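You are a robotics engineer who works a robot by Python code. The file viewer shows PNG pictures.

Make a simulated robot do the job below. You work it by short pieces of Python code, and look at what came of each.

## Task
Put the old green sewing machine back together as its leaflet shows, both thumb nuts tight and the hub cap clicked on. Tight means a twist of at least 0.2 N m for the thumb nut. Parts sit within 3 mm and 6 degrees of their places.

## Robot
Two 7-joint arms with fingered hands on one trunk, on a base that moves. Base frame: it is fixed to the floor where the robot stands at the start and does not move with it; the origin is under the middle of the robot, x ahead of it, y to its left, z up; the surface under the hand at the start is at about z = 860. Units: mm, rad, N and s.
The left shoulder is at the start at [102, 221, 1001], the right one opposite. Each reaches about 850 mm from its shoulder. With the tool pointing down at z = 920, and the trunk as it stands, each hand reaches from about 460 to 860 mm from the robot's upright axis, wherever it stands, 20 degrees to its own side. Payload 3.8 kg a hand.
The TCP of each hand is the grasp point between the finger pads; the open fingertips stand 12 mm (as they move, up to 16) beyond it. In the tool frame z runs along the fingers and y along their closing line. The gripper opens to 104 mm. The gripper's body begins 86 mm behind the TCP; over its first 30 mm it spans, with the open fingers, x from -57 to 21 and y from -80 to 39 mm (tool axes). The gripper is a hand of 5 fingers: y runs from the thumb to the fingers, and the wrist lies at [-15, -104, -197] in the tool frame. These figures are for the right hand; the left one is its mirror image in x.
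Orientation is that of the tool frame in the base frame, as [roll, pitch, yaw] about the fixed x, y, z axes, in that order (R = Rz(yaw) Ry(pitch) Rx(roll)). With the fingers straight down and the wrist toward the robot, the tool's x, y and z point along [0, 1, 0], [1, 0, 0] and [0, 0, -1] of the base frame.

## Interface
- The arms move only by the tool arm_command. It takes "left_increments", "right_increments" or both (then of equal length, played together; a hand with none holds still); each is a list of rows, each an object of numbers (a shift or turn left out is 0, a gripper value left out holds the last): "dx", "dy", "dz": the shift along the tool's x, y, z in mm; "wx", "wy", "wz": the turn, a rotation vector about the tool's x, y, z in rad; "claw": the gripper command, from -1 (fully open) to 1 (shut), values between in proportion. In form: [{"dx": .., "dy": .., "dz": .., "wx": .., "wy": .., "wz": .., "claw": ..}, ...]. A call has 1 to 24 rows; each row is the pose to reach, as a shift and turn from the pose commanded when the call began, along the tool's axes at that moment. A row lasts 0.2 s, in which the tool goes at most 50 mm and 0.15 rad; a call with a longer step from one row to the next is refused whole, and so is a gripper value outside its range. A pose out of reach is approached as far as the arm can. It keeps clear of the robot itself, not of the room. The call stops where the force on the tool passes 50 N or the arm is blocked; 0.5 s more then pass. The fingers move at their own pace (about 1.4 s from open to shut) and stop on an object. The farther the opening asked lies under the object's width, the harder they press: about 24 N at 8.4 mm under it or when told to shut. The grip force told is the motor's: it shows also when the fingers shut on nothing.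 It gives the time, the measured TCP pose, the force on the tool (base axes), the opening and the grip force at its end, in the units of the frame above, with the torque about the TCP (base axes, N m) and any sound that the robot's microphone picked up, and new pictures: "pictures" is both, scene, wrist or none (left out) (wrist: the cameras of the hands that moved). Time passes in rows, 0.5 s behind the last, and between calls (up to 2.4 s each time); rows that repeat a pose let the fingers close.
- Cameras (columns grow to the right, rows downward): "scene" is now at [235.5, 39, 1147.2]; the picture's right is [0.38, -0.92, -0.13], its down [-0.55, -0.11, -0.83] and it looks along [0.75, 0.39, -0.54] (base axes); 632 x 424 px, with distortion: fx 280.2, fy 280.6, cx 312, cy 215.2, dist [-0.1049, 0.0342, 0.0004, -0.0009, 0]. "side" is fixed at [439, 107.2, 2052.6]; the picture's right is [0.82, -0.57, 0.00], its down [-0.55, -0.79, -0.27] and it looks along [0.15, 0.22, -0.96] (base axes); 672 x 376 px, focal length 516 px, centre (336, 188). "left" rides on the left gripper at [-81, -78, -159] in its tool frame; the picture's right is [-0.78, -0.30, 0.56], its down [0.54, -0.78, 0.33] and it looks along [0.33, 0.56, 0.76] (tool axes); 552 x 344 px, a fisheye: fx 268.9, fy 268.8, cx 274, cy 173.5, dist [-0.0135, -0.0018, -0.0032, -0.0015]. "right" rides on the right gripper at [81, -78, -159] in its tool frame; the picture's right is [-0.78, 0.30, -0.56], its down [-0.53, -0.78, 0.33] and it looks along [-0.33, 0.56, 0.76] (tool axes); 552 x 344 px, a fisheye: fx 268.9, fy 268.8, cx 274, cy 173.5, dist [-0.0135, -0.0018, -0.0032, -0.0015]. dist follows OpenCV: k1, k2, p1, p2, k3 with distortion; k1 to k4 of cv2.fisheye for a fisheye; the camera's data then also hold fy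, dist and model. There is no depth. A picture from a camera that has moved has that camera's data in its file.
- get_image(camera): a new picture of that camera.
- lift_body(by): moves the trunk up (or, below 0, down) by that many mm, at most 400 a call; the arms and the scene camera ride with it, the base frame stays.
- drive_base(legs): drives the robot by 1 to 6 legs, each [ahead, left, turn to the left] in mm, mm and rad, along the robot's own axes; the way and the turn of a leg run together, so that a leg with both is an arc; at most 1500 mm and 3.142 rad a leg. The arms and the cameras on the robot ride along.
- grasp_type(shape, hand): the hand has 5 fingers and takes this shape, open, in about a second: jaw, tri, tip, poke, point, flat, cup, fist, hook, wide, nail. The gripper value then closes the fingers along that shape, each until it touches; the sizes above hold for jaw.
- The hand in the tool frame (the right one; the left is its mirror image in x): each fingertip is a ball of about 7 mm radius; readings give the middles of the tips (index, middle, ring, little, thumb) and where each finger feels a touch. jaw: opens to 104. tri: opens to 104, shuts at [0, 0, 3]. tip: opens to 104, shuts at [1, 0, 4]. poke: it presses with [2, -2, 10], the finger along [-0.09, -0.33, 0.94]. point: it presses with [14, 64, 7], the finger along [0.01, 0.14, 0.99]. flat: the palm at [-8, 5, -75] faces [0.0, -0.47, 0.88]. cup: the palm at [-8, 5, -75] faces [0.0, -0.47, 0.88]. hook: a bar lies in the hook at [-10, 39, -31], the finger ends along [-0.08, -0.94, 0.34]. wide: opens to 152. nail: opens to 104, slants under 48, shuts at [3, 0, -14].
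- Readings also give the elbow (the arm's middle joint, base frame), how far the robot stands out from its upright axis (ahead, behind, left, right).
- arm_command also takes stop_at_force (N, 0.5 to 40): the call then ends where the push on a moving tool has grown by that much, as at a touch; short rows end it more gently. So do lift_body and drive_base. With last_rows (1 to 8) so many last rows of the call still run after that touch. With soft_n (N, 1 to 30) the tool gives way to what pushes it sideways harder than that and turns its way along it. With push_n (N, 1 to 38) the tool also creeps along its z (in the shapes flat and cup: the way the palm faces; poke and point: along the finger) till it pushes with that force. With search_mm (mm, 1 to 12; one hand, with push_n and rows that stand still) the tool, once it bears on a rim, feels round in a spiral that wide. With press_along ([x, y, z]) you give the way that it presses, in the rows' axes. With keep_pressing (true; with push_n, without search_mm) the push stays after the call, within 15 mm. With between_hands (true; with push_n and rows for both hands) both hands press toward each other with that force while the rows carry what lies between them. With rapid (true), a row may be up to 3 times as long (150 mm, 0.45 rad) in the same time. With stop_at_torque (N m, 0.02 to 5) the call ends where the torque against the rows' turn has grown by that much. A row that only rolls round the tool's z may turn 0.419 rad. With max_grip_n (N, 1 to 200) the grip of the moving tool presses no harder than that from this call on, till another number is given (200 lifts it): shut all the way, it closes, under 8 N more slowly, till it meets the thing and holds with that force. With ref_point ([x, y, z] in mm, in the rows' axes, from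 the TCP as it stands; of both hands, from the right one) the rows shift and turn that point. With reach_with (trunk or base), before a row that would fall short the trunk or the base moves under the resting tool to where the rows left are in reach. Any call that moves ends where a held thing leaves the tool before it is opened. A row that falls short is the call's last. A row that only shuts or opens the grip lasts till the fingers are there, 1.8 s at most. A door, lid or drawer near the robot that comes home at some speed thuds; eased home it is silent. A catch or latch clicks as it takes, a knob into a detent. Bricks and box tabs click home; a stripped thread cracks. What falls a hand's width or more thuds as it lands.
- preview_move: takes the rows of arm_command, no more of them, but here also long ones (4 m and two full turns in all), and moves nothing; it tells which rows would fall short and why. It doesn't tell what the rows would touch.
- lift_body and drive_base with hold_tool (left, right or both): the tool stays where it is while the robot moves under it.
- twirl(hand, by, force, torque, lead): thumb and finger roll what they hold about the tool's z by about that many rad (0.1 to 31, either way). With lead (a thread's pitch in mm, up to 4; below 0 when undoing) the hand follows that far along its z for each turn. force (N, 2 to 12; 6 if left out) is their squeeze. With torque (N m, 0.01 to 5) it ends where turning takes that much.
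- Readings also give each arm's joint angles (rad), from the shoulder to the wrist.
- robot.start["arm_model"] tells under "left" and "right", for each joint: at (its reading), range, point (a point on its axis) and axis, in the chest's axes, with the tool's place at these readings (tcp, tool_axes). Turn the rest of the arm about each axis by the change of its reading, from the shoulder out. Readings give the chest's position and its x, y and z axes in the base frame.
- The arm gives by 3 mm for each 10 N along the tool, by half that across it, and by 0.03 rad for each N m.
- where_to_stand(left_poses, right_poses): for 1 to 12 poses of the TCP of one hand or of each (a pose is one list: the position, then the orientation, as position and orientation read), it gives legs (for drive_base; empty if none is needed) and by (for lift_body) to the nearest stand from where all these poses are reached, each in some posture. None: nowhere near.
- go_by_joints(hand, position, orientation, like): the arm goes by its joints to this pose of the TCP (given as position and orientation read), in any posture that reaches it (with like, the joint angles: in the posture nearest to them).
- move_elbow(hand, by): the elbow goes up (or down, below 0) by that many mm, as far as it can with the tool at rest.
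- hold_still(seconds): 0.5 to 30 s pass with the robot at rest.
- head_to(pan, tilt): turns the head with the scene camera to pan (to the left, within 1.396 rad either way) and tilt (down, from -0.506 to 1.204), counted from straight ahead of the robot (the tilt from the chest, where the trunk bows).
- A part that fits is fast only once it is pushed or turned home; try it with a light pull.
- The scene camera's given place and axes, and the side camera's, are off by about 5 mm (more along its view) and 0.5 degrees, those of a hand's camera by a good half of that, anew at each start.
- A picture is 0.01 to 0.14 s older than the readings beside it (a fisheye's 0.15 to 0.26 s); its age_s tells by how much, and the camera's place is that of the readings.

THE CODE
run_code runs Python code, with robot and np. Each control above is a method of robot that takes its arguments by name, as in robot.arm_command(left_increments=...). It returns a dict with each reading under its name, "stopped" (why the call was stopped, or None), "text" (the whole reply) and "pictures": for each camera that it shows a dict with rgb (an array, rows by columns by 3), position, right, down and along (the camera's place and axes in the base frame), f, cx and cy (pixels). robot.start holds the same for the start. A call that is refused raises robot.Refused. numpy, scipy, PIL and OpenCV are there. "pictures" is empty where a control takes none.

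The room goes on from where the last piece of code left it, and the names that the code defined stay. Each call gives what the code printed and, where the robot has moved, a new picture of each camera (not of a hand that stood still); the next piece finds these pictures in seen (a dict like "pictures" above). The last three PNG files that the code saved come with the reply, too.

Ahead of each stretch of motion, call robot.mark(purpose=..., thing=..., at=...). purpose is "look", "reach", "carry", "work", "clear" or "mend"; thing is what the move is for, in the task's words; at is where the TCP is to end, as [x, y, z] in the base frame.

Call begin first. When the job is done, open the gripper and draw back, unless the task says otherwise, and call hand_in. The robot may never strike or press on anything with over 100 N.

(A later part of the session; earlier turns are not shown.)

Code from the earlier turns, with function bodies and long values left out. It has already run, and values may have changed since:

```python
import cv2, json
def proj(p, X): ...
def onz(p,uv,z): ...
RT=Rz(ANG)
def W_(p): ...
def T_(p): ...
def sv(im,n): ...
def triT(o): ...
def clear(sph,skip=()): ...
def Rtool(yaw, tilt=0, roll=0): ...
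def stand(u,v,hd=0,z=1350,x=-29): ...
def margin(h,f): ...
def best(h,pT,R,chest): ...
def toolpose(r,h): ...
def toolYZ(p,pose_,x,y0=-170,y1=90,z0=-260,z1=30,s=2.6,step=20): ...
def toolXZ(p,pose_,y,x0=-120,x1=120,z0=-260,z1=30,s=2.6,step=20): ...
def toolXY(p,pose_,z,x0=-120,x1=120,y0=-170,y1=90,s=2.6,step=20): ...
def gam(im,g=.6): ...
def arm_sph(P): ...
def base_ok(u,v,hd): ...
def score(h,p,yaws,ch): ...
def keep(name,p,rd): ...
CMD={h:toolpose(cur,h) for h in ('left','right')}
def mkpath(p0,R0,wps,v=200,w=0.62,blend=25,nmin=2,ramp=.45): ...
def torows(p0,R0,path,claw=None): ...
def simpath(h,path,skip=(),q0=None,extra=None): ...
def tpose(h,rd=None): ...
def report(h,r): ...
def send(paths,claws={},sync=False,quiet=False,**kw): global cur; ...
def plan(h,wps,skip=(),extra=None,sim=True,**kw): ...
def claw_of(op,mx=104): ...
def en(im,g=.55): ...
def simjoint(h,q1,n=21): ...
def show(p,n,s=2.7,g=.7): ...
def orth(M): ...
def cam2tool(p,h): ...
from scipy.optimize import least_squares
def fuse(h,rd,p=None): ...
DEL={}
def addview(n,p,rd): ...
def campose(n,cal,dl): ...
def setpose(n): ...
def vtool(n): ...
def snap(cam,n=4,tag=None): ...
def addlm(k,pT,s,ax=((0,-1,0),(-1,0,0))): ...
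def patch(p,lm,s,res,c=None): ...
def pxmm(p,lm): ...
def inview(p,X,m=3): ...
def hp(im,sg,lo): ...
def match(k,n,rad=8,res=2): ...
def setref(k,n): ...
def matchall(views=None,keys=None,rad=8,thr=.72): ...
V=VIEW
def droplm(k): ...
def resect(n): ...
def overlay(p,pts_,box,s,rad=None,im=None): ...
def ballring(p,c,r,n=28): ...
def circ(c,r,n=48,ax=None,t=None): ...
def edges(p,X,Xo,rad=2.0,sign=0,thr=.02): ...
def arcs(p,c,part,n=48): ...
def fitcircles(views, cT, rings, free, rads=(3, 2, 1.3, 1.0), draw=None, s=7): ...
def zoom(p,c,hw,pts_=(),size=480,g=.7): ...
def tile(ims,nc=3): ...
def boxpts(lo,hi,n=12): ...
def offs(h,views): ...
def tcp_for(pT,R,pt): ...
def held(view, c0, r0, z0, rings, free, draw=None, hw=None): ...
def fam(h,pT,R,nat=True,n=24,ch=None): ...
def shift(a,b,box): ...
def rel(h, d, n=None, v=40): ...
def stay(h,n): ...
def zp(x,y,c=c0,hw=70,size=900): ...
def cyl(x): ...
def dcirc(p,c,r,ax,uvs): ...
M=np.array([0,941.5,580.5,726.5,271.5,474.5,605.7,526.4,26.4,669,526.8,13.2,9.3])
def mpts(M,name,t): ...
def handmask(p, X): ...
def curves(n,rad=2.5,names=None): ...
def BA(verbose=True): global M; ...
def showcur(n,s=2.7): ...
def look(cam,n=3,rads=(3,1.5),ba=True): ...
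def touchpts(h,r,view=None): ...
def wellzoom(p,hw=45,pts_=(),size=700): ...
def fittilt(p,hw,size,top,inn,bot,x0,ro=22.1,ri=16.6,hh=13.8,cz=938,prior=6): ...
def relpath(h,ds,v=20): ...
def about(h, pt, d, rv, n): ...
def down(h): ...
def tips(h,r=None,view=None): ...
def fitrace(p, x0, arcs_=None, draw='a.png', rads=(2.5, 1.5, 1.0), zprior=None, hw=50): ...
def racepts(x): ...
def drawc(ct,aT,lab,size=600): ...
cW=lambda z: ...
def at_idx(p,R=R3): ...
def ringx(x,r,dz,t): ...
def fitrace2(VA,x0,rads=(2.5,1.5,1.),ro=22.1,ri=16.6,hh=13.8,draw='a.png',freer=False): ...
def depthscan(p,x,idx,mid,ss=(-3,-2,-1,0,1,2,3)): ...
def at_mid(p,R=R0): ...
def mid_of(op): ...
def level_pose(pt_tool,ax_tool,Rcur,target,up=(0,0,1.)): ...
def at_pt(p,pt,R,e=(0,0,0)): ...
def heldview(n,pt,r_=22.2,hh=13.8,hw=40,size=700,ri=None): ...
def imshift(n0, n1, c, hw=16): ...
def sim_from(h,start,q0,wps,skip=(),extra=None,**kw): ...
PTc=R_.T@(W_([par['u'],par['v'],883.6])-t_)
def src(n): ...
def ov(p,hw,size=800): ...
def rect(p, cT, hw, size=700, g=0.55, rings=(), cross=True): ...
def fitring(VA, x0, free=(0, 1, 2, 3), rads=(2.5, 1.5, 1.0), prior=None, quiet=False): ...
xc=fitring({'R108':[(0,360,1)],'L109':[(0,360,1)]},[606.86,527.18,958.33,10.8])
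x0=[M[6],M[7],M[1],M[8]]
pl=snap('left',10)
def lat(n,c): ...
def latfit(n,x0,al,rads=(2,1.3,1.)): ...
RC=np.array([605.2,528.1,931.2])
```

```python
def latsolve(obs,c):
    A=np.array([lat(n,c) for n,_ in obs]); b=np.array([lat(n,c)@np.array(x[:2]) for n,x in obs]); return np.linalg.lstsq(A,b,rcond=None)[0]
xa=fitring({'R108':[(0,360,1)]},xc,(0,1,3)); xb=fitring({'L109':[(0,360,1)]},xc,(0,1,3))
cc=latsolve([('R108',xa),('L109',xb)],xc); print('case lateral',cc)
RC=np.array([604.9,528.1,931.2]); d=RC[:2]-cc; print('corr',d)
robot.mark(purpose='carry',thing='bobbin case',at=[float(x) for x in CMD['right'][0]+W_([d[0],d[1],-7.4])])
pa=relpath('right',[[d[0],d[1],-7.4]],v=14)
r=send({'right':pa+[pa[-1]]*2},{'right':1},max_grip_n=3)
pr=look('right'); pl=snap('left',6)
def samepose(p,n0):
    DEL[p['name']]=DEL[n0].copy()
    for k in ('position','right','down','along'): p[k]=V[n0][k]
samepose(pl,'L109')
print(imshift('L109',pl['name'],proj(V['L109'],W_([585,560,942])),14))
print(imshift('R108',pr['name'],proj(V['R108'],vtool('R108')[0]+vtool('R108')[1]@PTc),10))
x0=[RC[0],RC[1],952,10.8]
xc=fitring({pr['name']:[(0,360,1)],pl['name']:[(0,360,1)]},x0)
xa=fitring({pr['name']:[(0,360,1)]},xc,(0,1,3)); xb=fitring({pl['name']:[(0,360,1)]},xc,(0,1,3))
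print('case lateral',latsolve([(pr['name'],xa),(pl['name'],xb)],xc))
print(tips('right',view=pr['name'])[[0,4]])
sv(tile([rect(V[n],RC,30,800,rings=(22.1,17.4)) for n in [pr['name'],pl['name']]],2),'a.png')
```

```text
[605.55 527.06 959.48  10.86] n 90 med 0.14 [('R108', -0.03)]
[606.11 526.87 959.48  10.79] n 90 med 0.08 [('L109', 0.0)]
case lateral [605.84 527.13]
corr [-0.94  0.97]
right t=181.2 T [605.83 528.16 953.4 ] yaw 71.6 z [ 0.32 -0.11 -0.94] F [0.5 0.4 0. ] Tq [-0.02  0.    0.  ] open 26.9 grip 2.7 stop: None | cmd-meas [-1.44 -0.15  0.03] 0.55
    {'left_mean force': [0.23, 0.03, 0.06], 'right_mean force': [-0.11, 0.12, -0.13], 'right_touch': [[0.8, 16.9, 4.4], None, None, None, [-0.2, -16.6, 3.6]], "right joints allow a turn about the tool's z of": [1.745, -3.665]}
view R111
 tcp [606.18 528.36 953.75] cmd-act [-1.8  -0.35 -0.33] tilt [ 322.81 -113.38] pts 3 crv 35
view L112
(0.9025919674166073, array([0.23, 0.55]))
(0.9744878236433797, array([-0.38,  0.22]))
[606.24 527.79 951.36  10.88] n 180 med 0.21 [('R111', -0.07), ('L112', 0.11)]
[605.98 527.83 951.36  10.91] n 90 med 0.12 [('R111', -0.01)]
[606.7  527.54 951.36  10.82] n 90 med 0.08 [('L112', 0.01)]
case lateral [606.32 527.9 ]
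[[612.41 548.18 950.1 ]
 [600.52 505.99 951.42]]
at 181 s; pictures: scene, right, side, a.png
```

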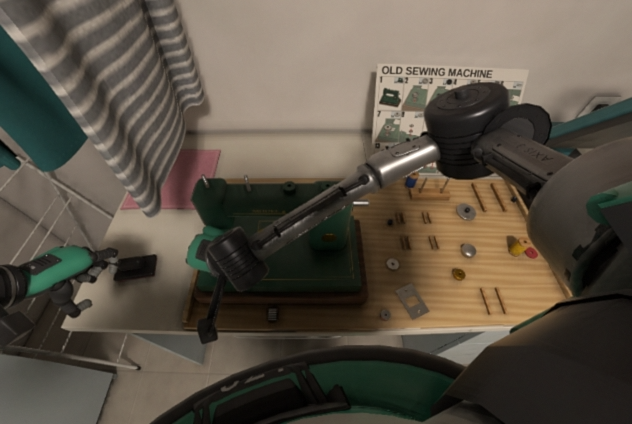

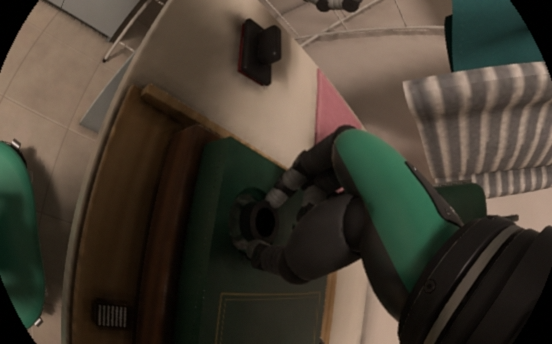

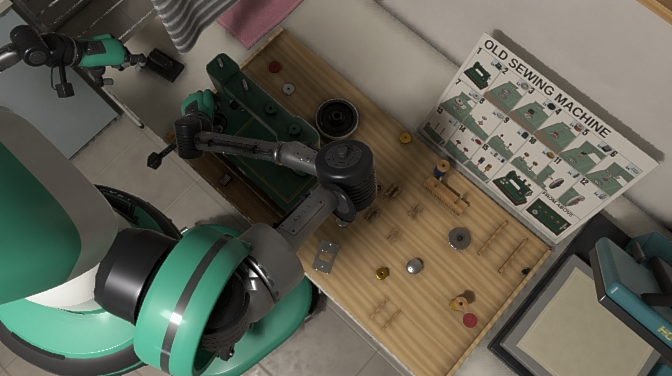

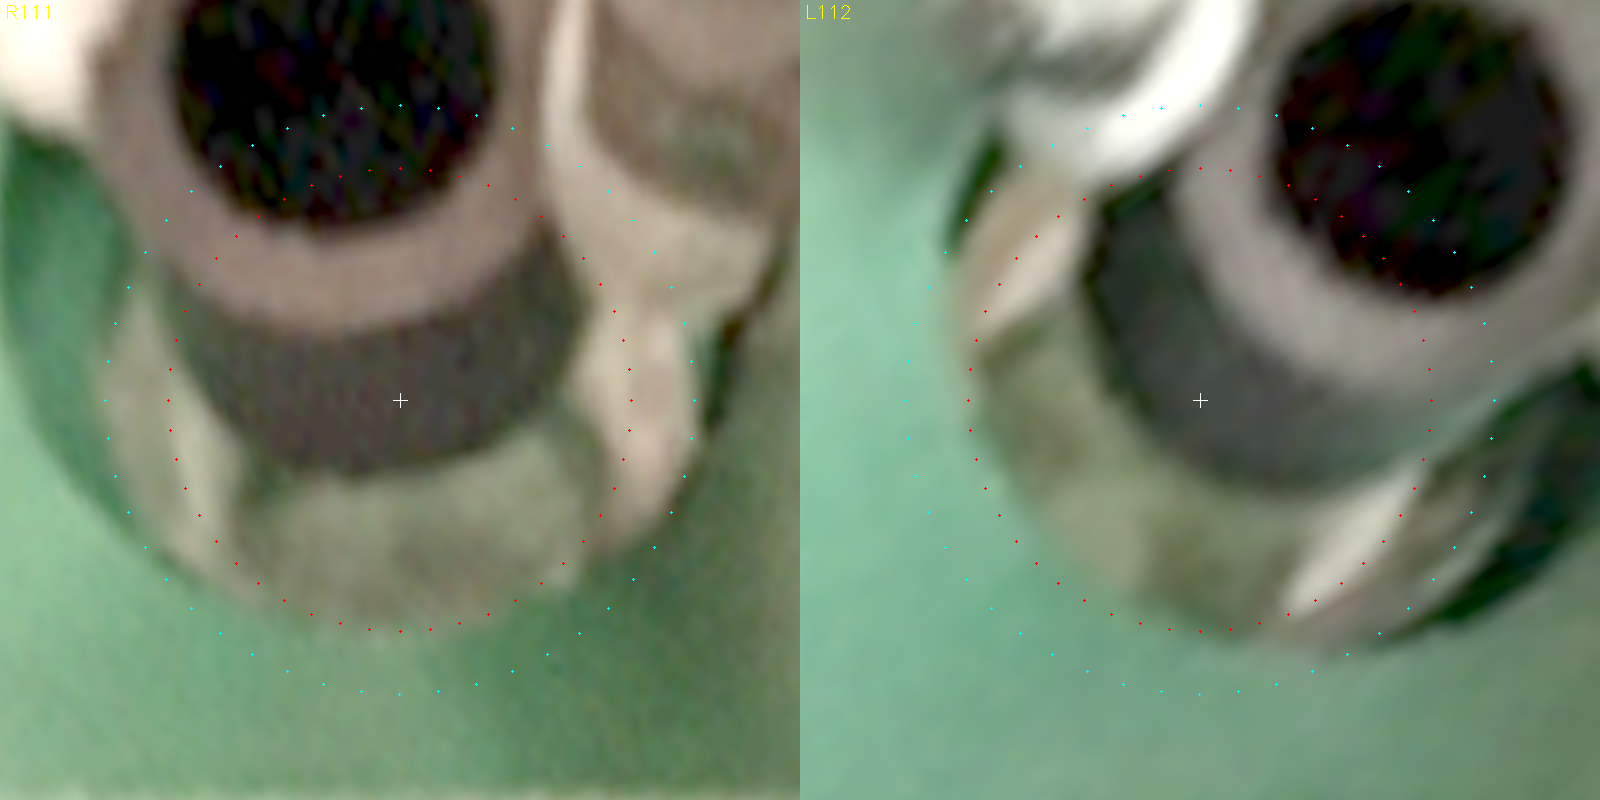

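```python
def reg(n0,n1,ptsT,hw=12):
    out=[]
    for x in ptsT:
        c=proj(V[n0],W_(x))
        try: cc,s=imshift(n0,n1,c,hw); out.append((round(cc,3),s.round(2)))
        except Exception as e: out.append(None)
    return out
PL=[[566,583,941],[554,597,912],[581,472,942],[530.7,434.4,880],[499,615,880]]
print(reg('L109','L112',PL))
n='L112'; latfit(n,[*RC,17.4],[(35,65,-1),(205,240,-1)]); latfit('L110',[*RC,17.4],[(35,65,-1),(205,240,-1)])
latfit('R111',[*RC,22.1],[(75,115,-1),(260,285,-1)]); latfit('R108',[*RC,22.1],[(75,115,-1),(260,285,-1)])
show(V['L112'],'a.png')
```

```text
[(0.991, array([0.1 , 0.02])), (0.993, array([-0.01, -0.02])), (0.957, array([ 0.03, -0.02])), (0.985, array([ 0.05, -0.11])), (0.998, array([ 0.05, -0.  ]))]
L112 lat dir [0.68 0.73] [(np.float64(17.35), np.float64(0.14), 10), (np.float64(17.67), np.float64(0.09), 12)]
L110 lat dir [0.68 0.73] [(np.float64(17.6), np.float64(0.13), 10), (np.float64(17.63), np.float64(0.1), 12)]
R111 lat dir [-0.22  0.98] [(np.float64(21.92), np.float64(0.19), 12), (np.float64(22.32), np.float64(0.24), 8)]
R108 lat dir [-0.23  0.97] [(np.float64(21.9), np.float64(0.47), 13), (np.float64(22.03), np.float64(0.1), 9)]
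at 181 s; pictures: a.png
```

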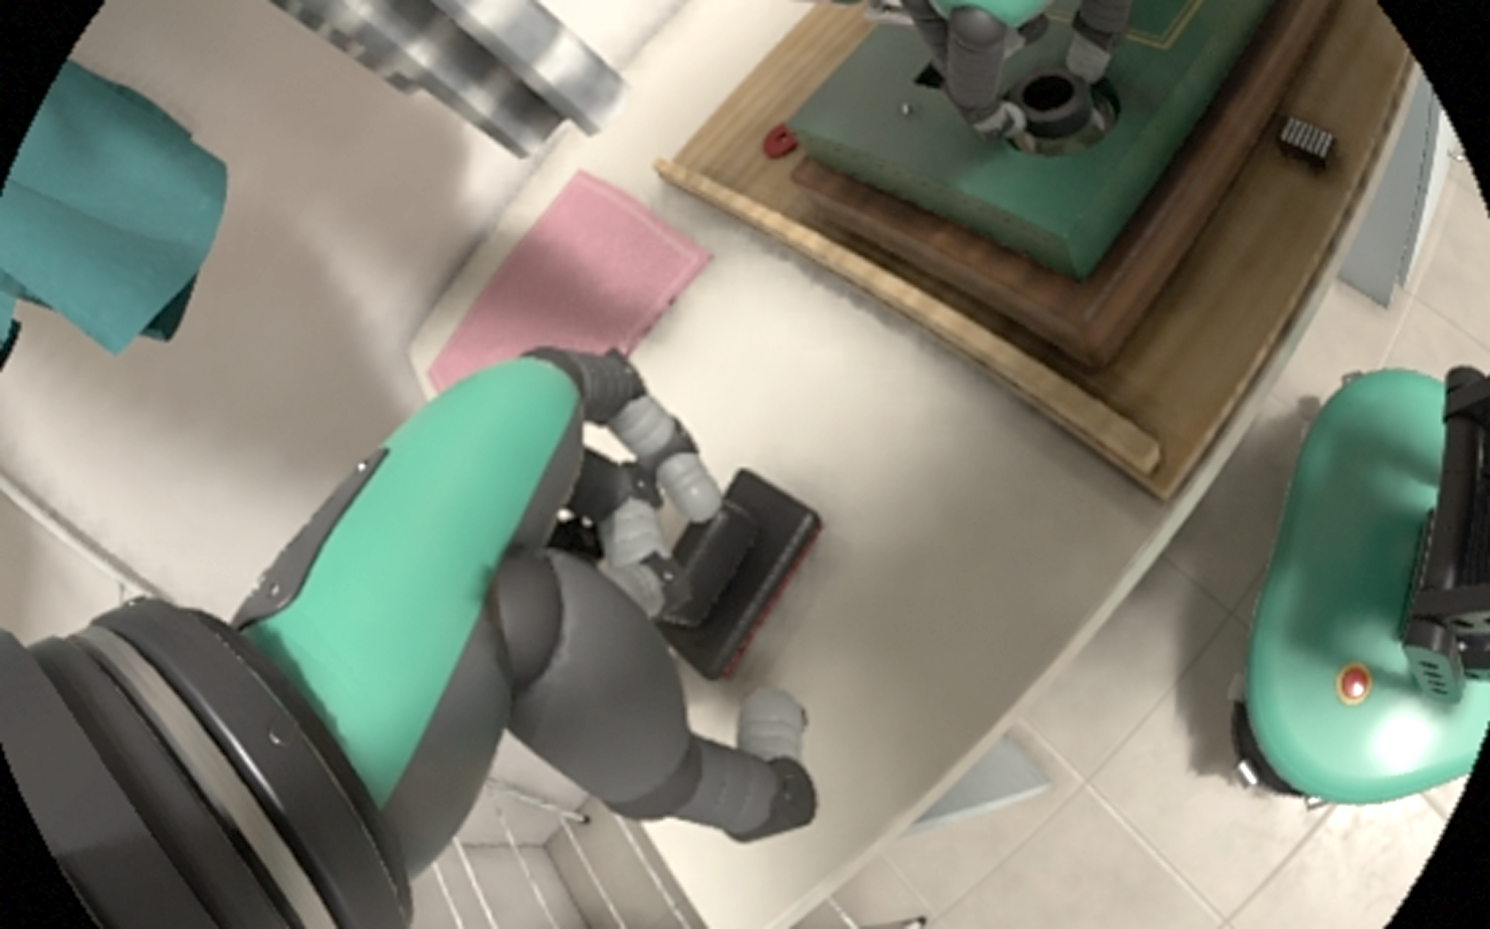

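```python
def measure_case(z=951,r_=10.8,sg=1,draw=True):
    global pr,pl
    pr=look('right'); pl=snap('left',5); samepose(pl,'L109')
    print(reg('L109',pl['name'],PL[1:4]))
    xc=fitring({pr['name']:[(0,360,sg)],pl['name']:[(0,360,sg)]},[RC[0],RC[1],z,r_])
    xa=fitring({pr['name']:[(0,360,sg)]},xc,(0,1,3),quiet=True); xb=fitring({pl['name']:[(0,360,sg)]},xc,(0,1,3),quiet=True)
    cc=latsolve([(pr['name'],xa),(pl['name'],xb)],xc); print('lateral',cc,'target',RC[:2])
    latfit(pr['name'],[*RC,22.1],[(75,115,-1),(260,285,-1)]); latfit(pl['name'],[*RC,17.4],[(35,65,-1),(205,240,-1)])
    print(tips('right',view=pr['name'])[[0,4]])
    if draw: sv(tile([rect(V[n],RC,30,800,rings=(22.1,17.4)) for n in [pr['name'],pl['name']]],2),'a.png')
    return cc
RC=np.array([604.9,528.0,931.2])
pa=rel('right',[-1.45,0.05,-0.5],2)
r=send({'right':pa+[pa[-1]]})
cc=measure_case()
```

```text
right t=181.9 T [605.3  527.15 952.6 ] yaw 71.6 z [ 0.32 -0.11 -0.94] F [-0.91  0.51 -0.8 ] Tq [ 0.01  0.02 -0.01] open 27.6 grip 2.7 stop: None | cmd-meas [-2.36  0.91  0.33] 0.55
    {'right_touch': [[0.8, 16.4, 4.6], None, None, None, [-1.2, -16.8, 3.9]], "right joints allow a turn about the tool's z of": [1.745, -3.665]}
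view R113
 tcp [605.18 528.54 953.52] cmd-act [-2.24 -0.48 -0.6 ] tilt [ 324.24 -114.23] pts 3 crv 36
view L114
[(0.989, array([-0.02, -0.12])), (0.952, array([ 0.04, -0.1 ])), (0.99, array([ 0.05, -0.06]))]
[605.   528.13 951.54  10.82] n 180 med 0.31 [('R113', 0.01), ('L114', 0.01)]
lateral [605.22 528.32] target [604.9 528. ]
R113 lat dir [-0.21  0.98] [(np.float64(21.8), np.float64(0.4), 14), (np.float64(22.57), np.float64(0.32), 7)]
L114 lat dir [0.68 0.73] [(np.float64(17.27), np.float64(0.06), 8), (np.float64(17.54), np.float64(0.09), 12)]
[[611.43 548.36 949.86]
 [599.5  506.18 951.2 ]]
at 182 s; pictures: scene, side, a.png
```

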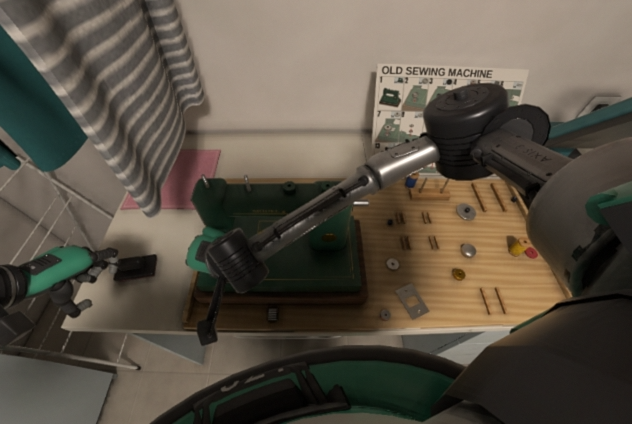

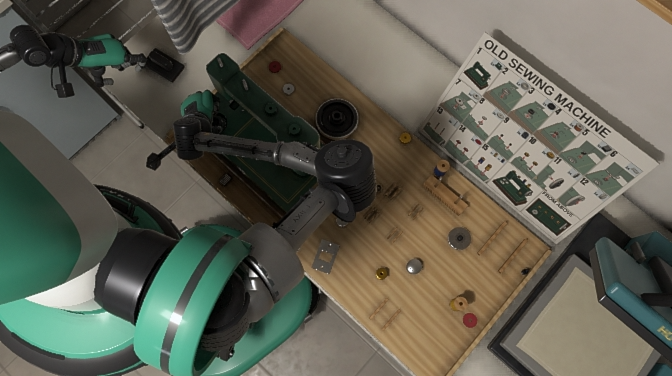

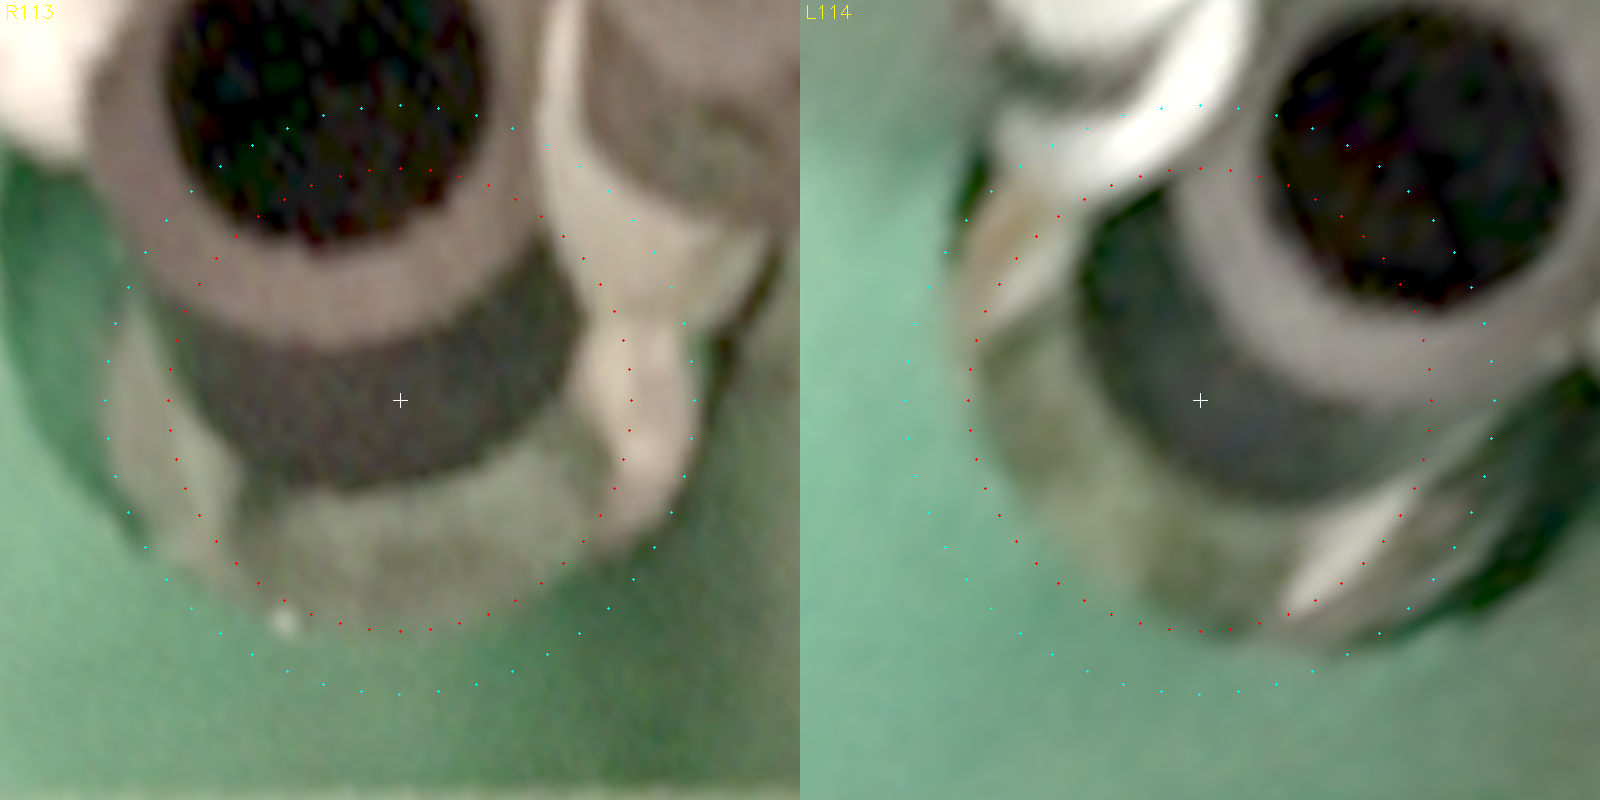

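```python
print('bottom R',fitring({'R113':[(115,270,1)]},[605.0,528.2,940.3,16.15],(0,1)))
print('bottom L',fitring({'L114':[(65,205,1)]},[605.0,528.2,940.3,16.15],(0,1)))
print('bottom both',fitring({'R113':[(115,270,1)],'L114':[(65,205,1)]},[605.0,528.2,940.3,16.15],(0,1,2)))
print('top outer',fitring({'R113':[(125,250,-1)],'L114':[(85,190,-1)]},[605.0,528.2,951.5,16.15],(0,1,2)))
pa=rel('right',[-0.1,-0.65,-0.2],2)
r=send({'right':pa+[pa[-1]]})
cc=measure_case()
```

```text
[605.06 528.21 940.3   16.15] n 35 med 0.16 [('R113', 0.0)]
bottom R [605.06 528.21 940.3   16.15]
[605.95 527.53 940.3   16.15] n 34 med 0.10 [('L114', 0.0)]
bottom L [605.95 527.53 940.3   16.15]
[604.44 527.97 941.16  16.15] n 70 med 0.22 [('R113', -0.16), ('L114', 0.3)]
bottom both [604.44 527.97 941.16  16.15]
[604.01 528.06 951.63  16.15] n 51 med 0.19 [('R113', -0.11), ('L114', 0.26)]
top outer [604.01 528.06 951.63  16.15]
right t=182.6 T [605.39 527.13 952.7 ] yaw 71.6 z [ 0.32 -0.11 -0.94] F [-0.59 -0.79 -0.6 ] Tq [-0.04 -0.   -0.01] open 27.6 grip 2.9 stop: None | cmd-meas [-2.56  0.28  0.03] 0.55
    {'right_touch': [[1.4, 16.7, 3.6], None, None, None, [-0.4, -16.9, 3.9]], "right joints allow a turn about the tool's z of": [1.745, -3.665]}
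view R115
 tcp [604.49 528.54 952.73] cmd-act [-1.66 -1.13 -0.01] tilt [ 324.07 -113.75] pts 3 crv 30
view L116
[(0.988, array([ 0.06, -0.15])), (0.888, array([ 0.17, -0.15])), (0.978, array([ 0.08, -0.12]))]
[604.25 528.34 950.67  10.87] n 180 med 0.16 [('R115', -0.01), ('L116', 0.02)]
lateral [604.29 528.4 ] target [604.9 528. ]
R115 lat dir [-0.21  0.98] [(np.float64(21.6), np.float64(0.18), 10), (np.float64(22.47), np.float64(0.26), 7)]
L116 lat dir [0.68 0.73] [(np.float64(17.45), np.float64(0.09), 7), (np.float64(17.54), np.float64(0.07), 12)]
[[610.73 548.36 949.08]
 [598.82 506.17 950.4 ]]
at 183 s; pictures: scene, side, a.png
```

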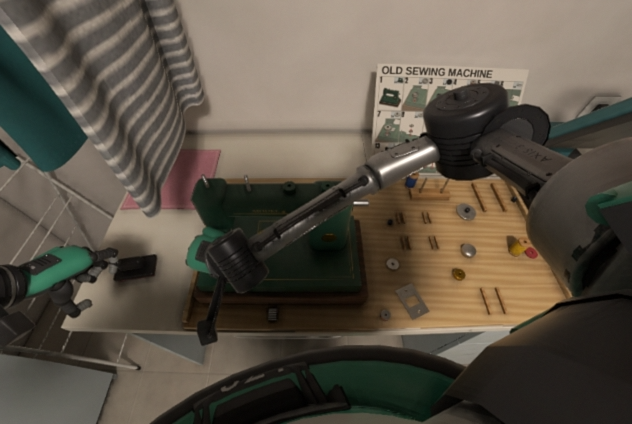

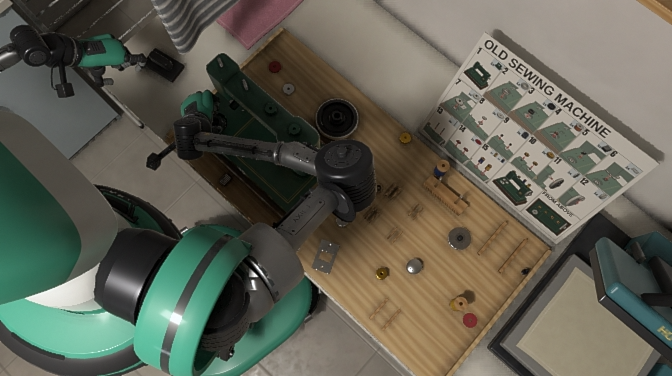

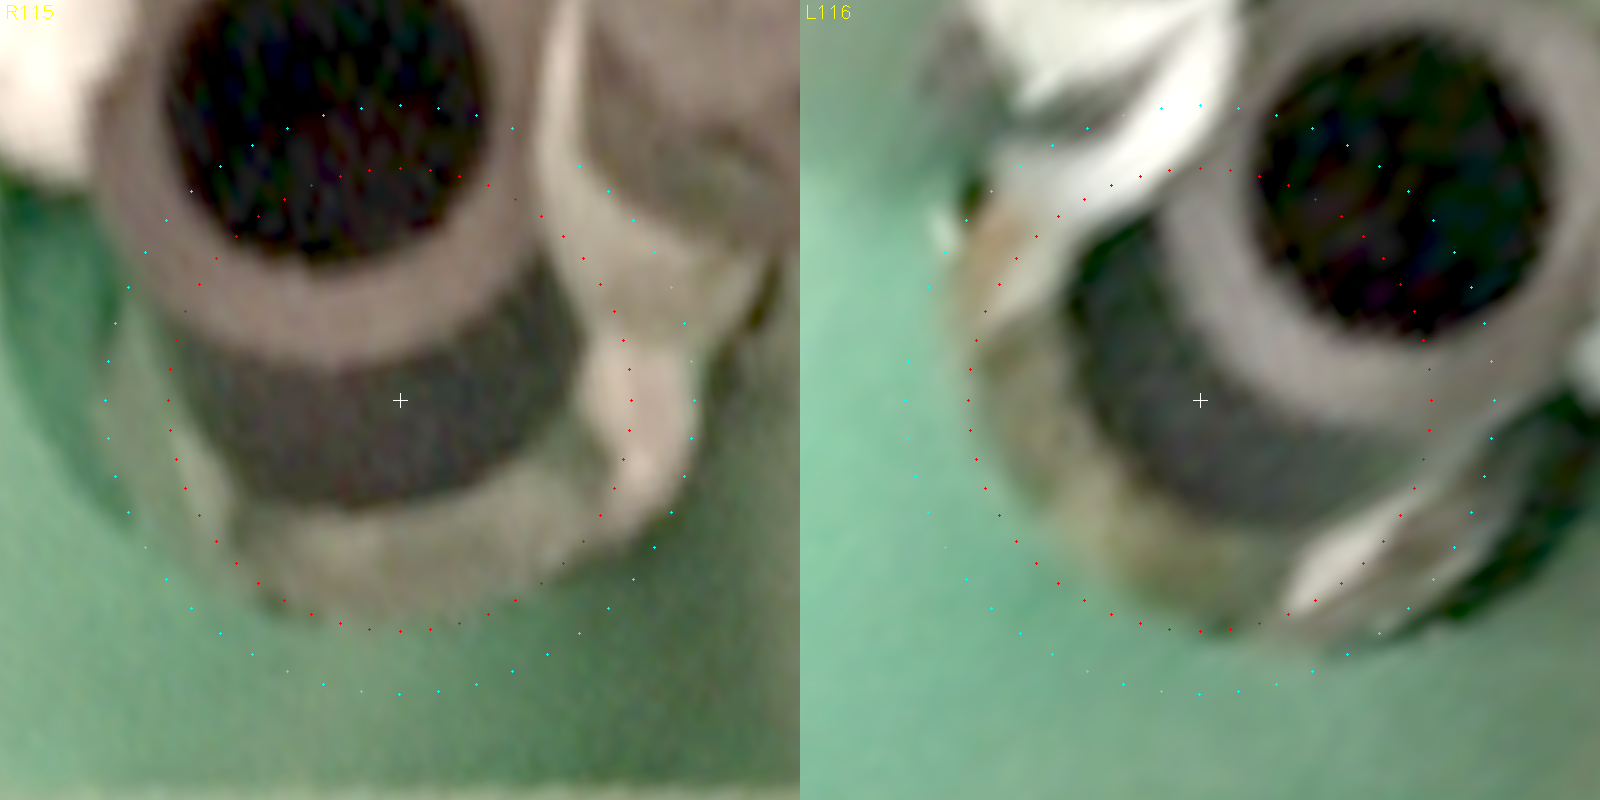

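```python
RC=np.array([605.05,527.75,931.2])
pa=rel('right',[1.2,-0.55,0.2],2)
r=send({'right':pa+[pa[-1]]})
cc=measure_case()
```

```text
right t=183.3 T [605.36 527.44 955.3 ] yaw 71.6 z [ 0.32 -0.11 -0.94] F [0.76 0.65 1.  ] Tq [-0.01  0.    0.01] open 28.3 grip 3.0 stop: None | cmd-meas [-1.32 -0.58 -2.37] 0.55
    {'right_touch': [[1.2, 16.0, 3.8], None, None, None, [0.0, -16.4, 4.3]], "right joints allow a turn about the tool's z of": [1.745, -3.665]}
view R117
 tcp [604.35 527.86 953.62] cmd-act [-0.32 -1.   -0.7 ] tilt [ 323.69 -112.72] pts 2 crv 38
view L118
[(0.989, array([ 0.05, -0.16])), (0.893, array([ 0.18, -0.18])), (0.982, array([ 0.05, -0.09]))]
[604.25 528.44 950.94  10.88] n 180 med 0.12 [('R117', -0.03), ('L118', 0.08)]
lateral [604.27 528.47] target [605.05 527.75]
R117 lat dir [-0.22  0.98] [(np.float64(22.39), np.float64(0.34), 11), (np.float64(21.97), np.float64(0.22), 7)]
L118 lat dir [0.69 0.73] [(np.float64(17.55), np.float64(0.11), 8), (np.float64(17.48), np.float64(0.06), 12)]
[[612.82 547.05 949.13]
 [597.81 506.83 950.38]]
at 183 s; pictures: scene, side, a.png
```

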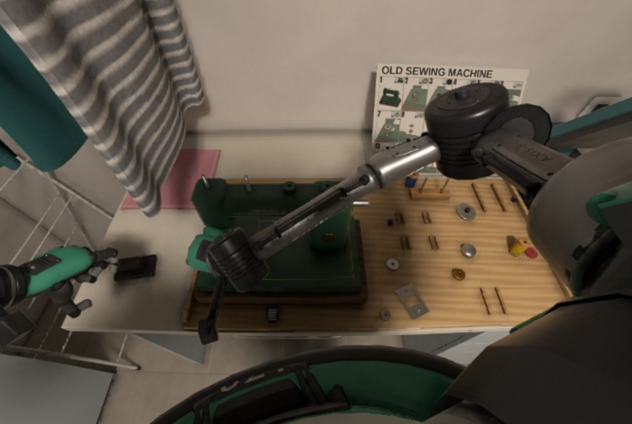

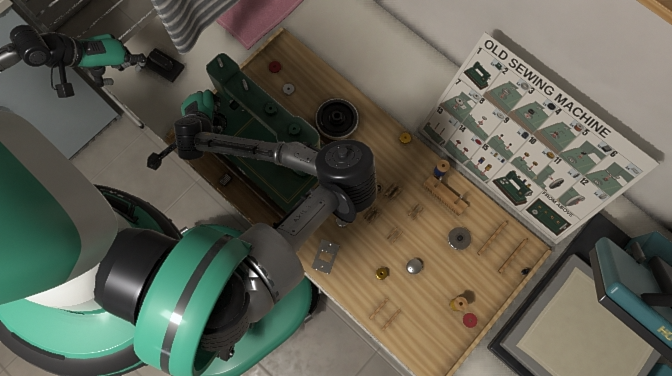

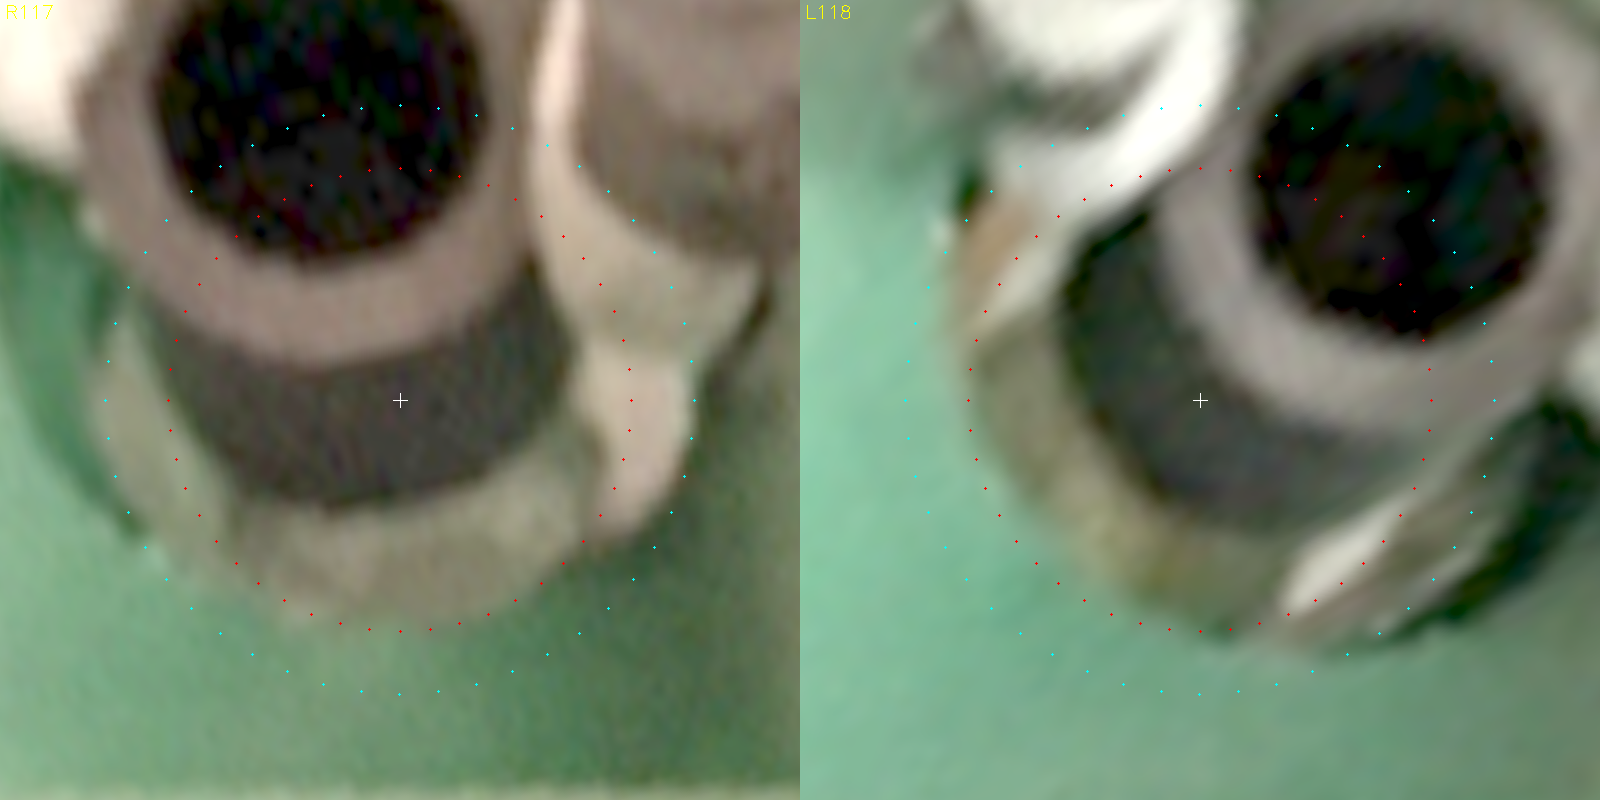

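```python
c0=proj(V['R108'],vtool('R108')[0]+vtool('R108')[1]@PTc)
for n in ['R111','R113','R115','R117']: print(n,imshift('R108',n,c0,10), V[n]['rd']['right_fingertips'][0],V[n]['rd']['right_fingertips'][4])
RC=np.array([604.95,527.85,931.2])
pa=rel('right',[0.75,-0.35,-0.1],2)
r=send({'right':pa+[pa[-1]]})
cc=measure_case()
n=pr['name']; print(n,imshift('R108',n,c0,10), V[n]['rd']['right_fingertips'][0],V[n]['rd']['right_fingertips'][4])
```

```text
R111 (0.9744878236433797, array([-0.38,  0.22])) [1.5, 20.8, 3.2] [-0.7, -23.0, 2.9]
R113 (0.97116357809524, array([-0.36,  0.09])) [1.5, 20.8, 3.2] [-0.7, -23.0, 2.9]
R115 (0.9762828871776812, array([-0.35,  0.07])) [1.5, 20.8, 3.2] [-0.7, -23.0, 2.9]
R117 (0.9710655593018374, array([-0.52, -0.39])) [-0.4, 20.9, 4.8] [0.8, -22.0, 3.3]
right t=184.0 T [605.67 526.55 953.1 ] yaw 71.6 z [ 0.32 -0.11 -0.94] F [0.11 0.49 0.4 ] Tq [ 0.03 -0.01 -0.01] open 28.6 grip 2.7 stop: None | cmd-meas [-0.89 -0.04 -0.27] 0.55
    {'right_touch': [[0.5, 15.4, 4.6], None, None, None, [-1.3, -15.7, 3.1]], "right joints allow a turn about the tool's z of": [1.745, -3.665]}
view R119
 tcp [605.69 526.75 953.82] cmd-act [-0.9  -0.24 -1.  ] tilt [ 324.1 -112.6] pts 3 crv 33
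view L120
[(0.984, array([ 0.15, -0.34])), (0.915, array([ 0.1 , -0.17])), (0.983, array([ 0.07, -0.1 ]))]
[605.23 527.26 951.47  10.85] n 180 med 0.20 [('R119', -0.06), ('L120', 0.13)]
lateral [605.33 527.34] target [604.95 527.85]
R119 lat dir [-0.23  0.97] [(np.float64(22.21), np.float64(0.31), 10), (np.float64(22.31), np.float64(0.27), 6)]
L120 lat dir [0.69 0.73] [(np.float64(17.5), np.float64(0.15), 10), (np.float64(17.43), np.float64(0.08), 12)]
[[614.16 545.94 949.33]
 [599.59 505.16 951.54]]
R119 (0.9664223498402148, array([-0.49, -0.59])) [-0.4, 20.9, 4.8] [-0.1, -22.4, 2.6]
at 184 s; pictures: scene, side, a.png
```

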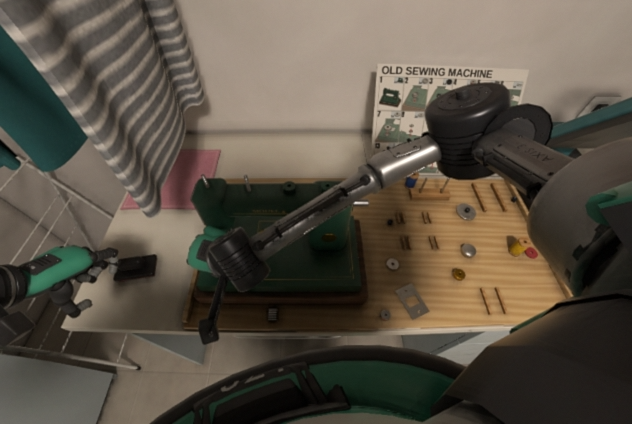

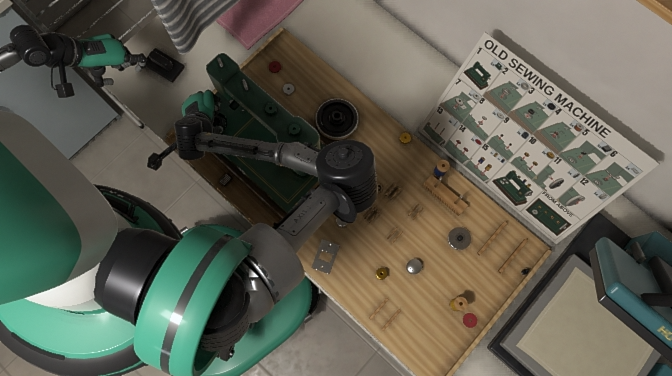

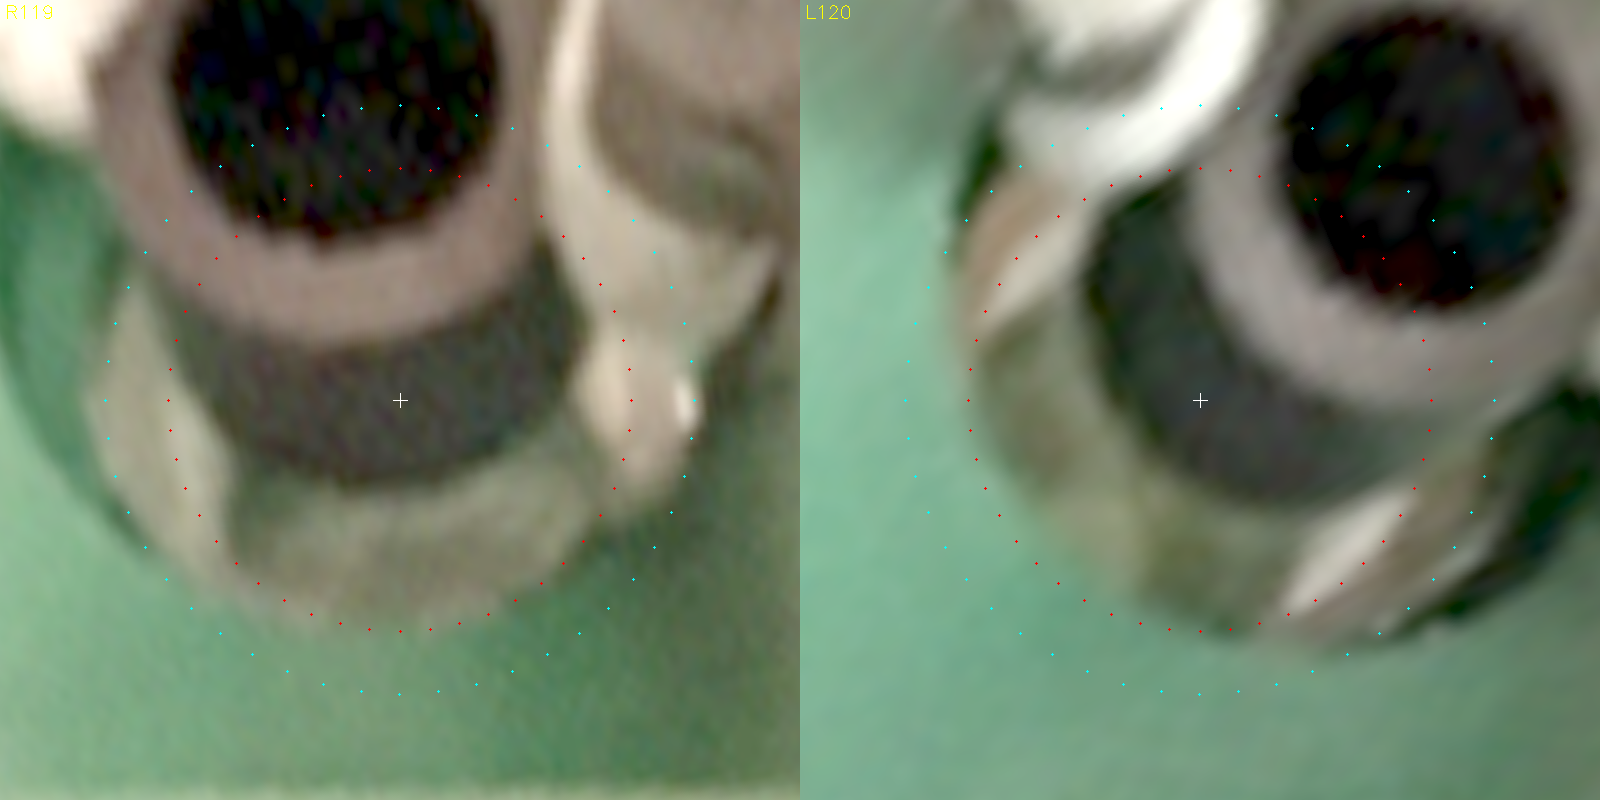

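```python
RC=np.array([604.95,527.95,931.2])
pa=rel('right',[-0.35,0.35,-0.2],2)
r=send({'right':pa})
cc=measure_case()
n=pr['name']; print(n,imshift('R108',n,c0,10), V[n]['rd']['right_fingertips'][0],V[n]['rd']['right_fingertips'][4])
```

```text
right t=184.5 T [605.69 526.65 953.  ] yaw 71.6 z [ 0.32 -0.11 -0.94] F [ 0.18 -0.55  0.7 ] Tq [-0.02 -0.02 -0.01] open 29.0 grip 3.1 stop: None | cmd-meas [-1.26  0.21 -0.37] 0.55
    {'right_touch': [[0.9, 16.0, 3.6], None, None, None, [-1.2, -15.5, 2.3]], "right joints allow a turn about the tool's z of": [1.745, -3.665]}
view R121
 tcp [605.56 526.71 953.64] cmd-act [-1.12  0.15 -1.01] tilt [ 323.66 -112.45] pts 2 crv 30
view L122
[(0.989, array([ 0.03, -0.2 ])), (0.919, array([ 0.1 , -0.15])), (0.981, array([ 0.06, -0.08]))]
[605.36 526.83 951.66  10.85] n 180 med 0.16 [('R121', 0.01), ('L122', 0.07)]
lateral [605.44 526.93] target [604.95 527.95]
R121 lat dir [-0.23  0.97] [(np.float64(22.55), np.float64(0.38), 12), (np.float64(22.57), np.float64(0.23), 7)]
L122 lat dir [0.68 0.73] [(np.float64(17.5), np.float64(0.09), 10), (np.float64(17.54), np.float64(0.08), 12)]
[[614.02 545.9  949.15]
 [599.47 505.12 951.36]]
R121 (0.974553679540297, array([-0.04,  0.02])) [-0.4, 20.9, 4.8] [-0.1, -22.4, 2.6]
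at 185 s; pictures: scene, side, a.png
```

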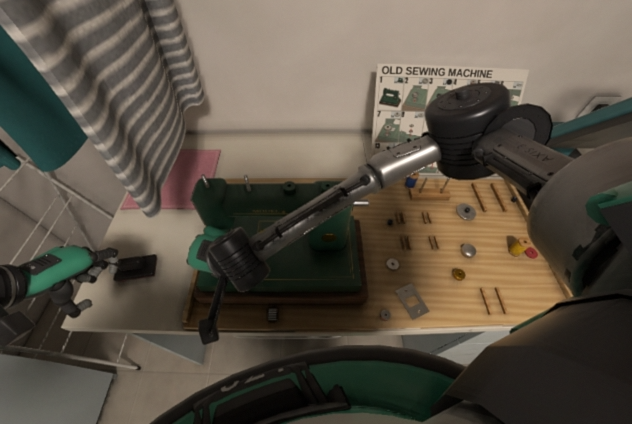

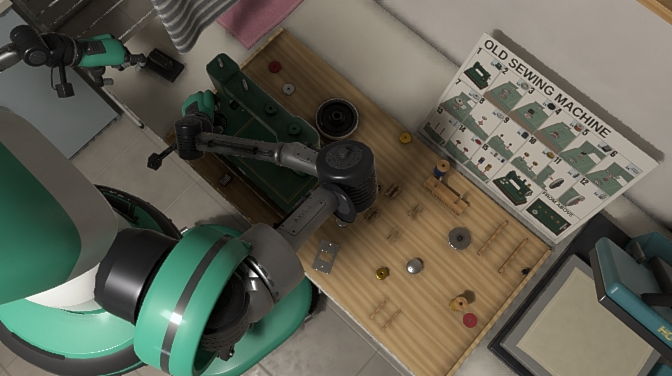

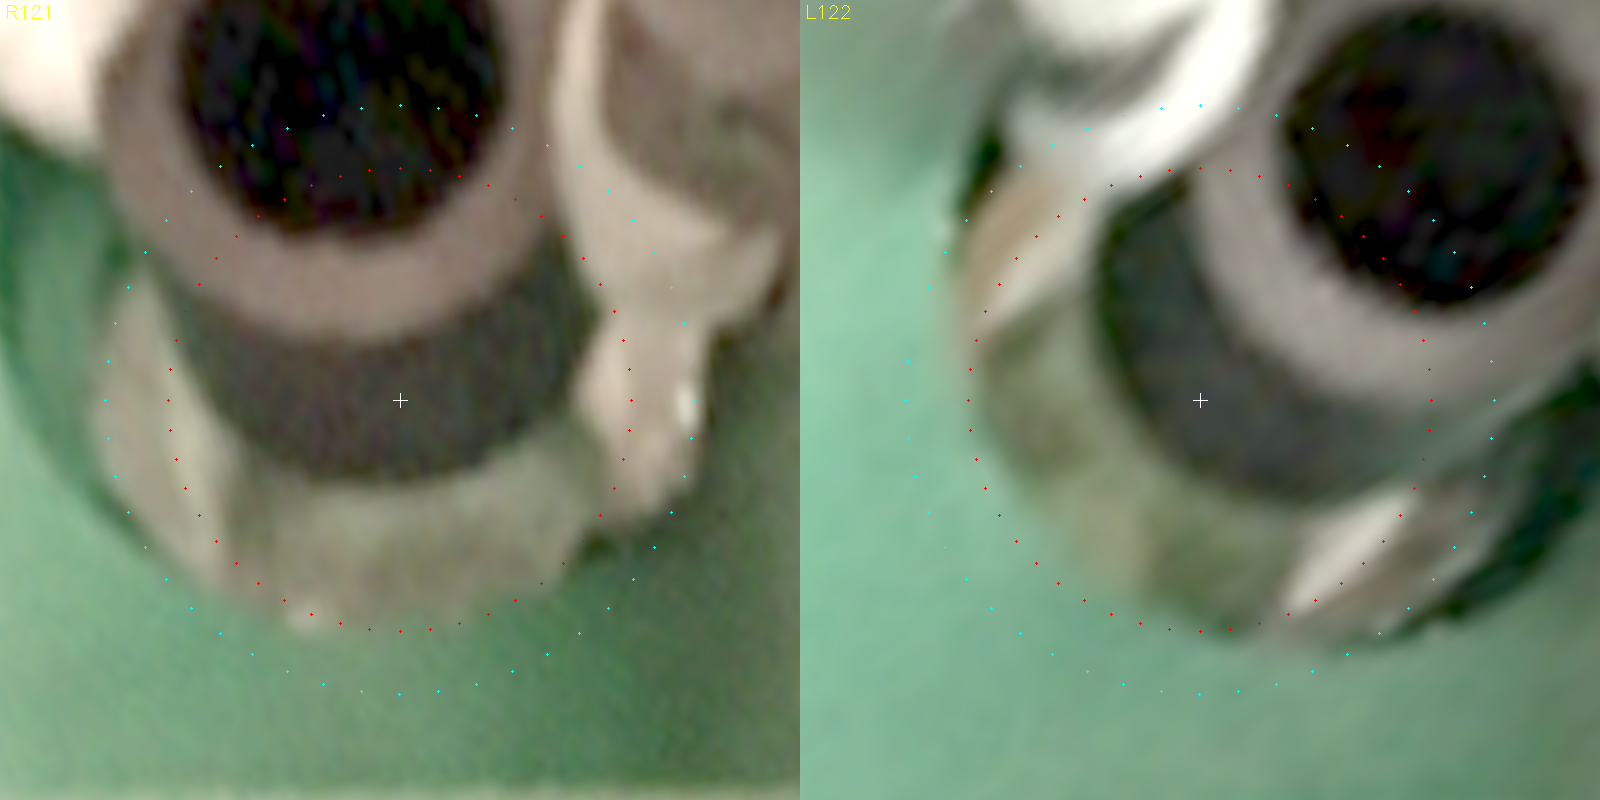

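```python
pa=rel('right',[-0.3,0.5,-0.1],2)
r=send({'right':pa})
cc=measure_case()
n=pr['name']; print(n,imshift('R108',n,c0,10), V[n]['rd']['right_fingertips'][0],V[n]['rd']['right_fingertips'][4])
```

```text
right t=185.0 T [604.2  528.22 953.4 ] yaw 71.6 z [ 0.32 -0.11 -0.94] F [-0.2   0.46  0.3 ] Tq [-0.02  0.02  0.03] open 29.0 grip 2.9 stop: None | cmd-meas [-0.07 -0.86 -0.87] 0.55
    {'right_touch': [[-0.1, 15.6, 4.3], None, None, None, [-1.0, -16.1, 3.6]], "right joints allow a turn about the tool's z of": [1.745, -3.665]}
view R123
 tcp [604.9  527.57 953.27] cmd-act [-0.77 -0.21 -0.74] tilt [ 323.11 -114.07] pts 3 crv 29
view L124
[(0.989, array([ 0.07, -0.1 ])), (0.928, array([ 0.07, -0.1 ])), (0.978, array([ 0.11, -0.12]))]
[604.25 527.54 951.68  10.84] n 166 med 0.31 [('R123', 0.01), ('L124', -0.05)]
lateral [604.8  527.77] target [604.95 527.95]
R123 lat dir [-0.22  0.98] [(np.float64(21.86), np.float64(0.11), 8), (np.float64(22.23), np.float64(0.24), 8)]
L124 lat dir [0.68 0.73] [(np.float64(17.43), np.float64(0.16), 10), (np.float64(17.46), np.float64(0.1), 12)]
[[613.38 546.74 948.74]
 [598.79 505.98 951.02]]
R123 (0.9790859431281286, array([-0.08, -0.08])) [-0.4, 20.9, 4.8] [-0.1, -22.4, 2.6]
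at 185 s; pictures: scene, side, a.png
```

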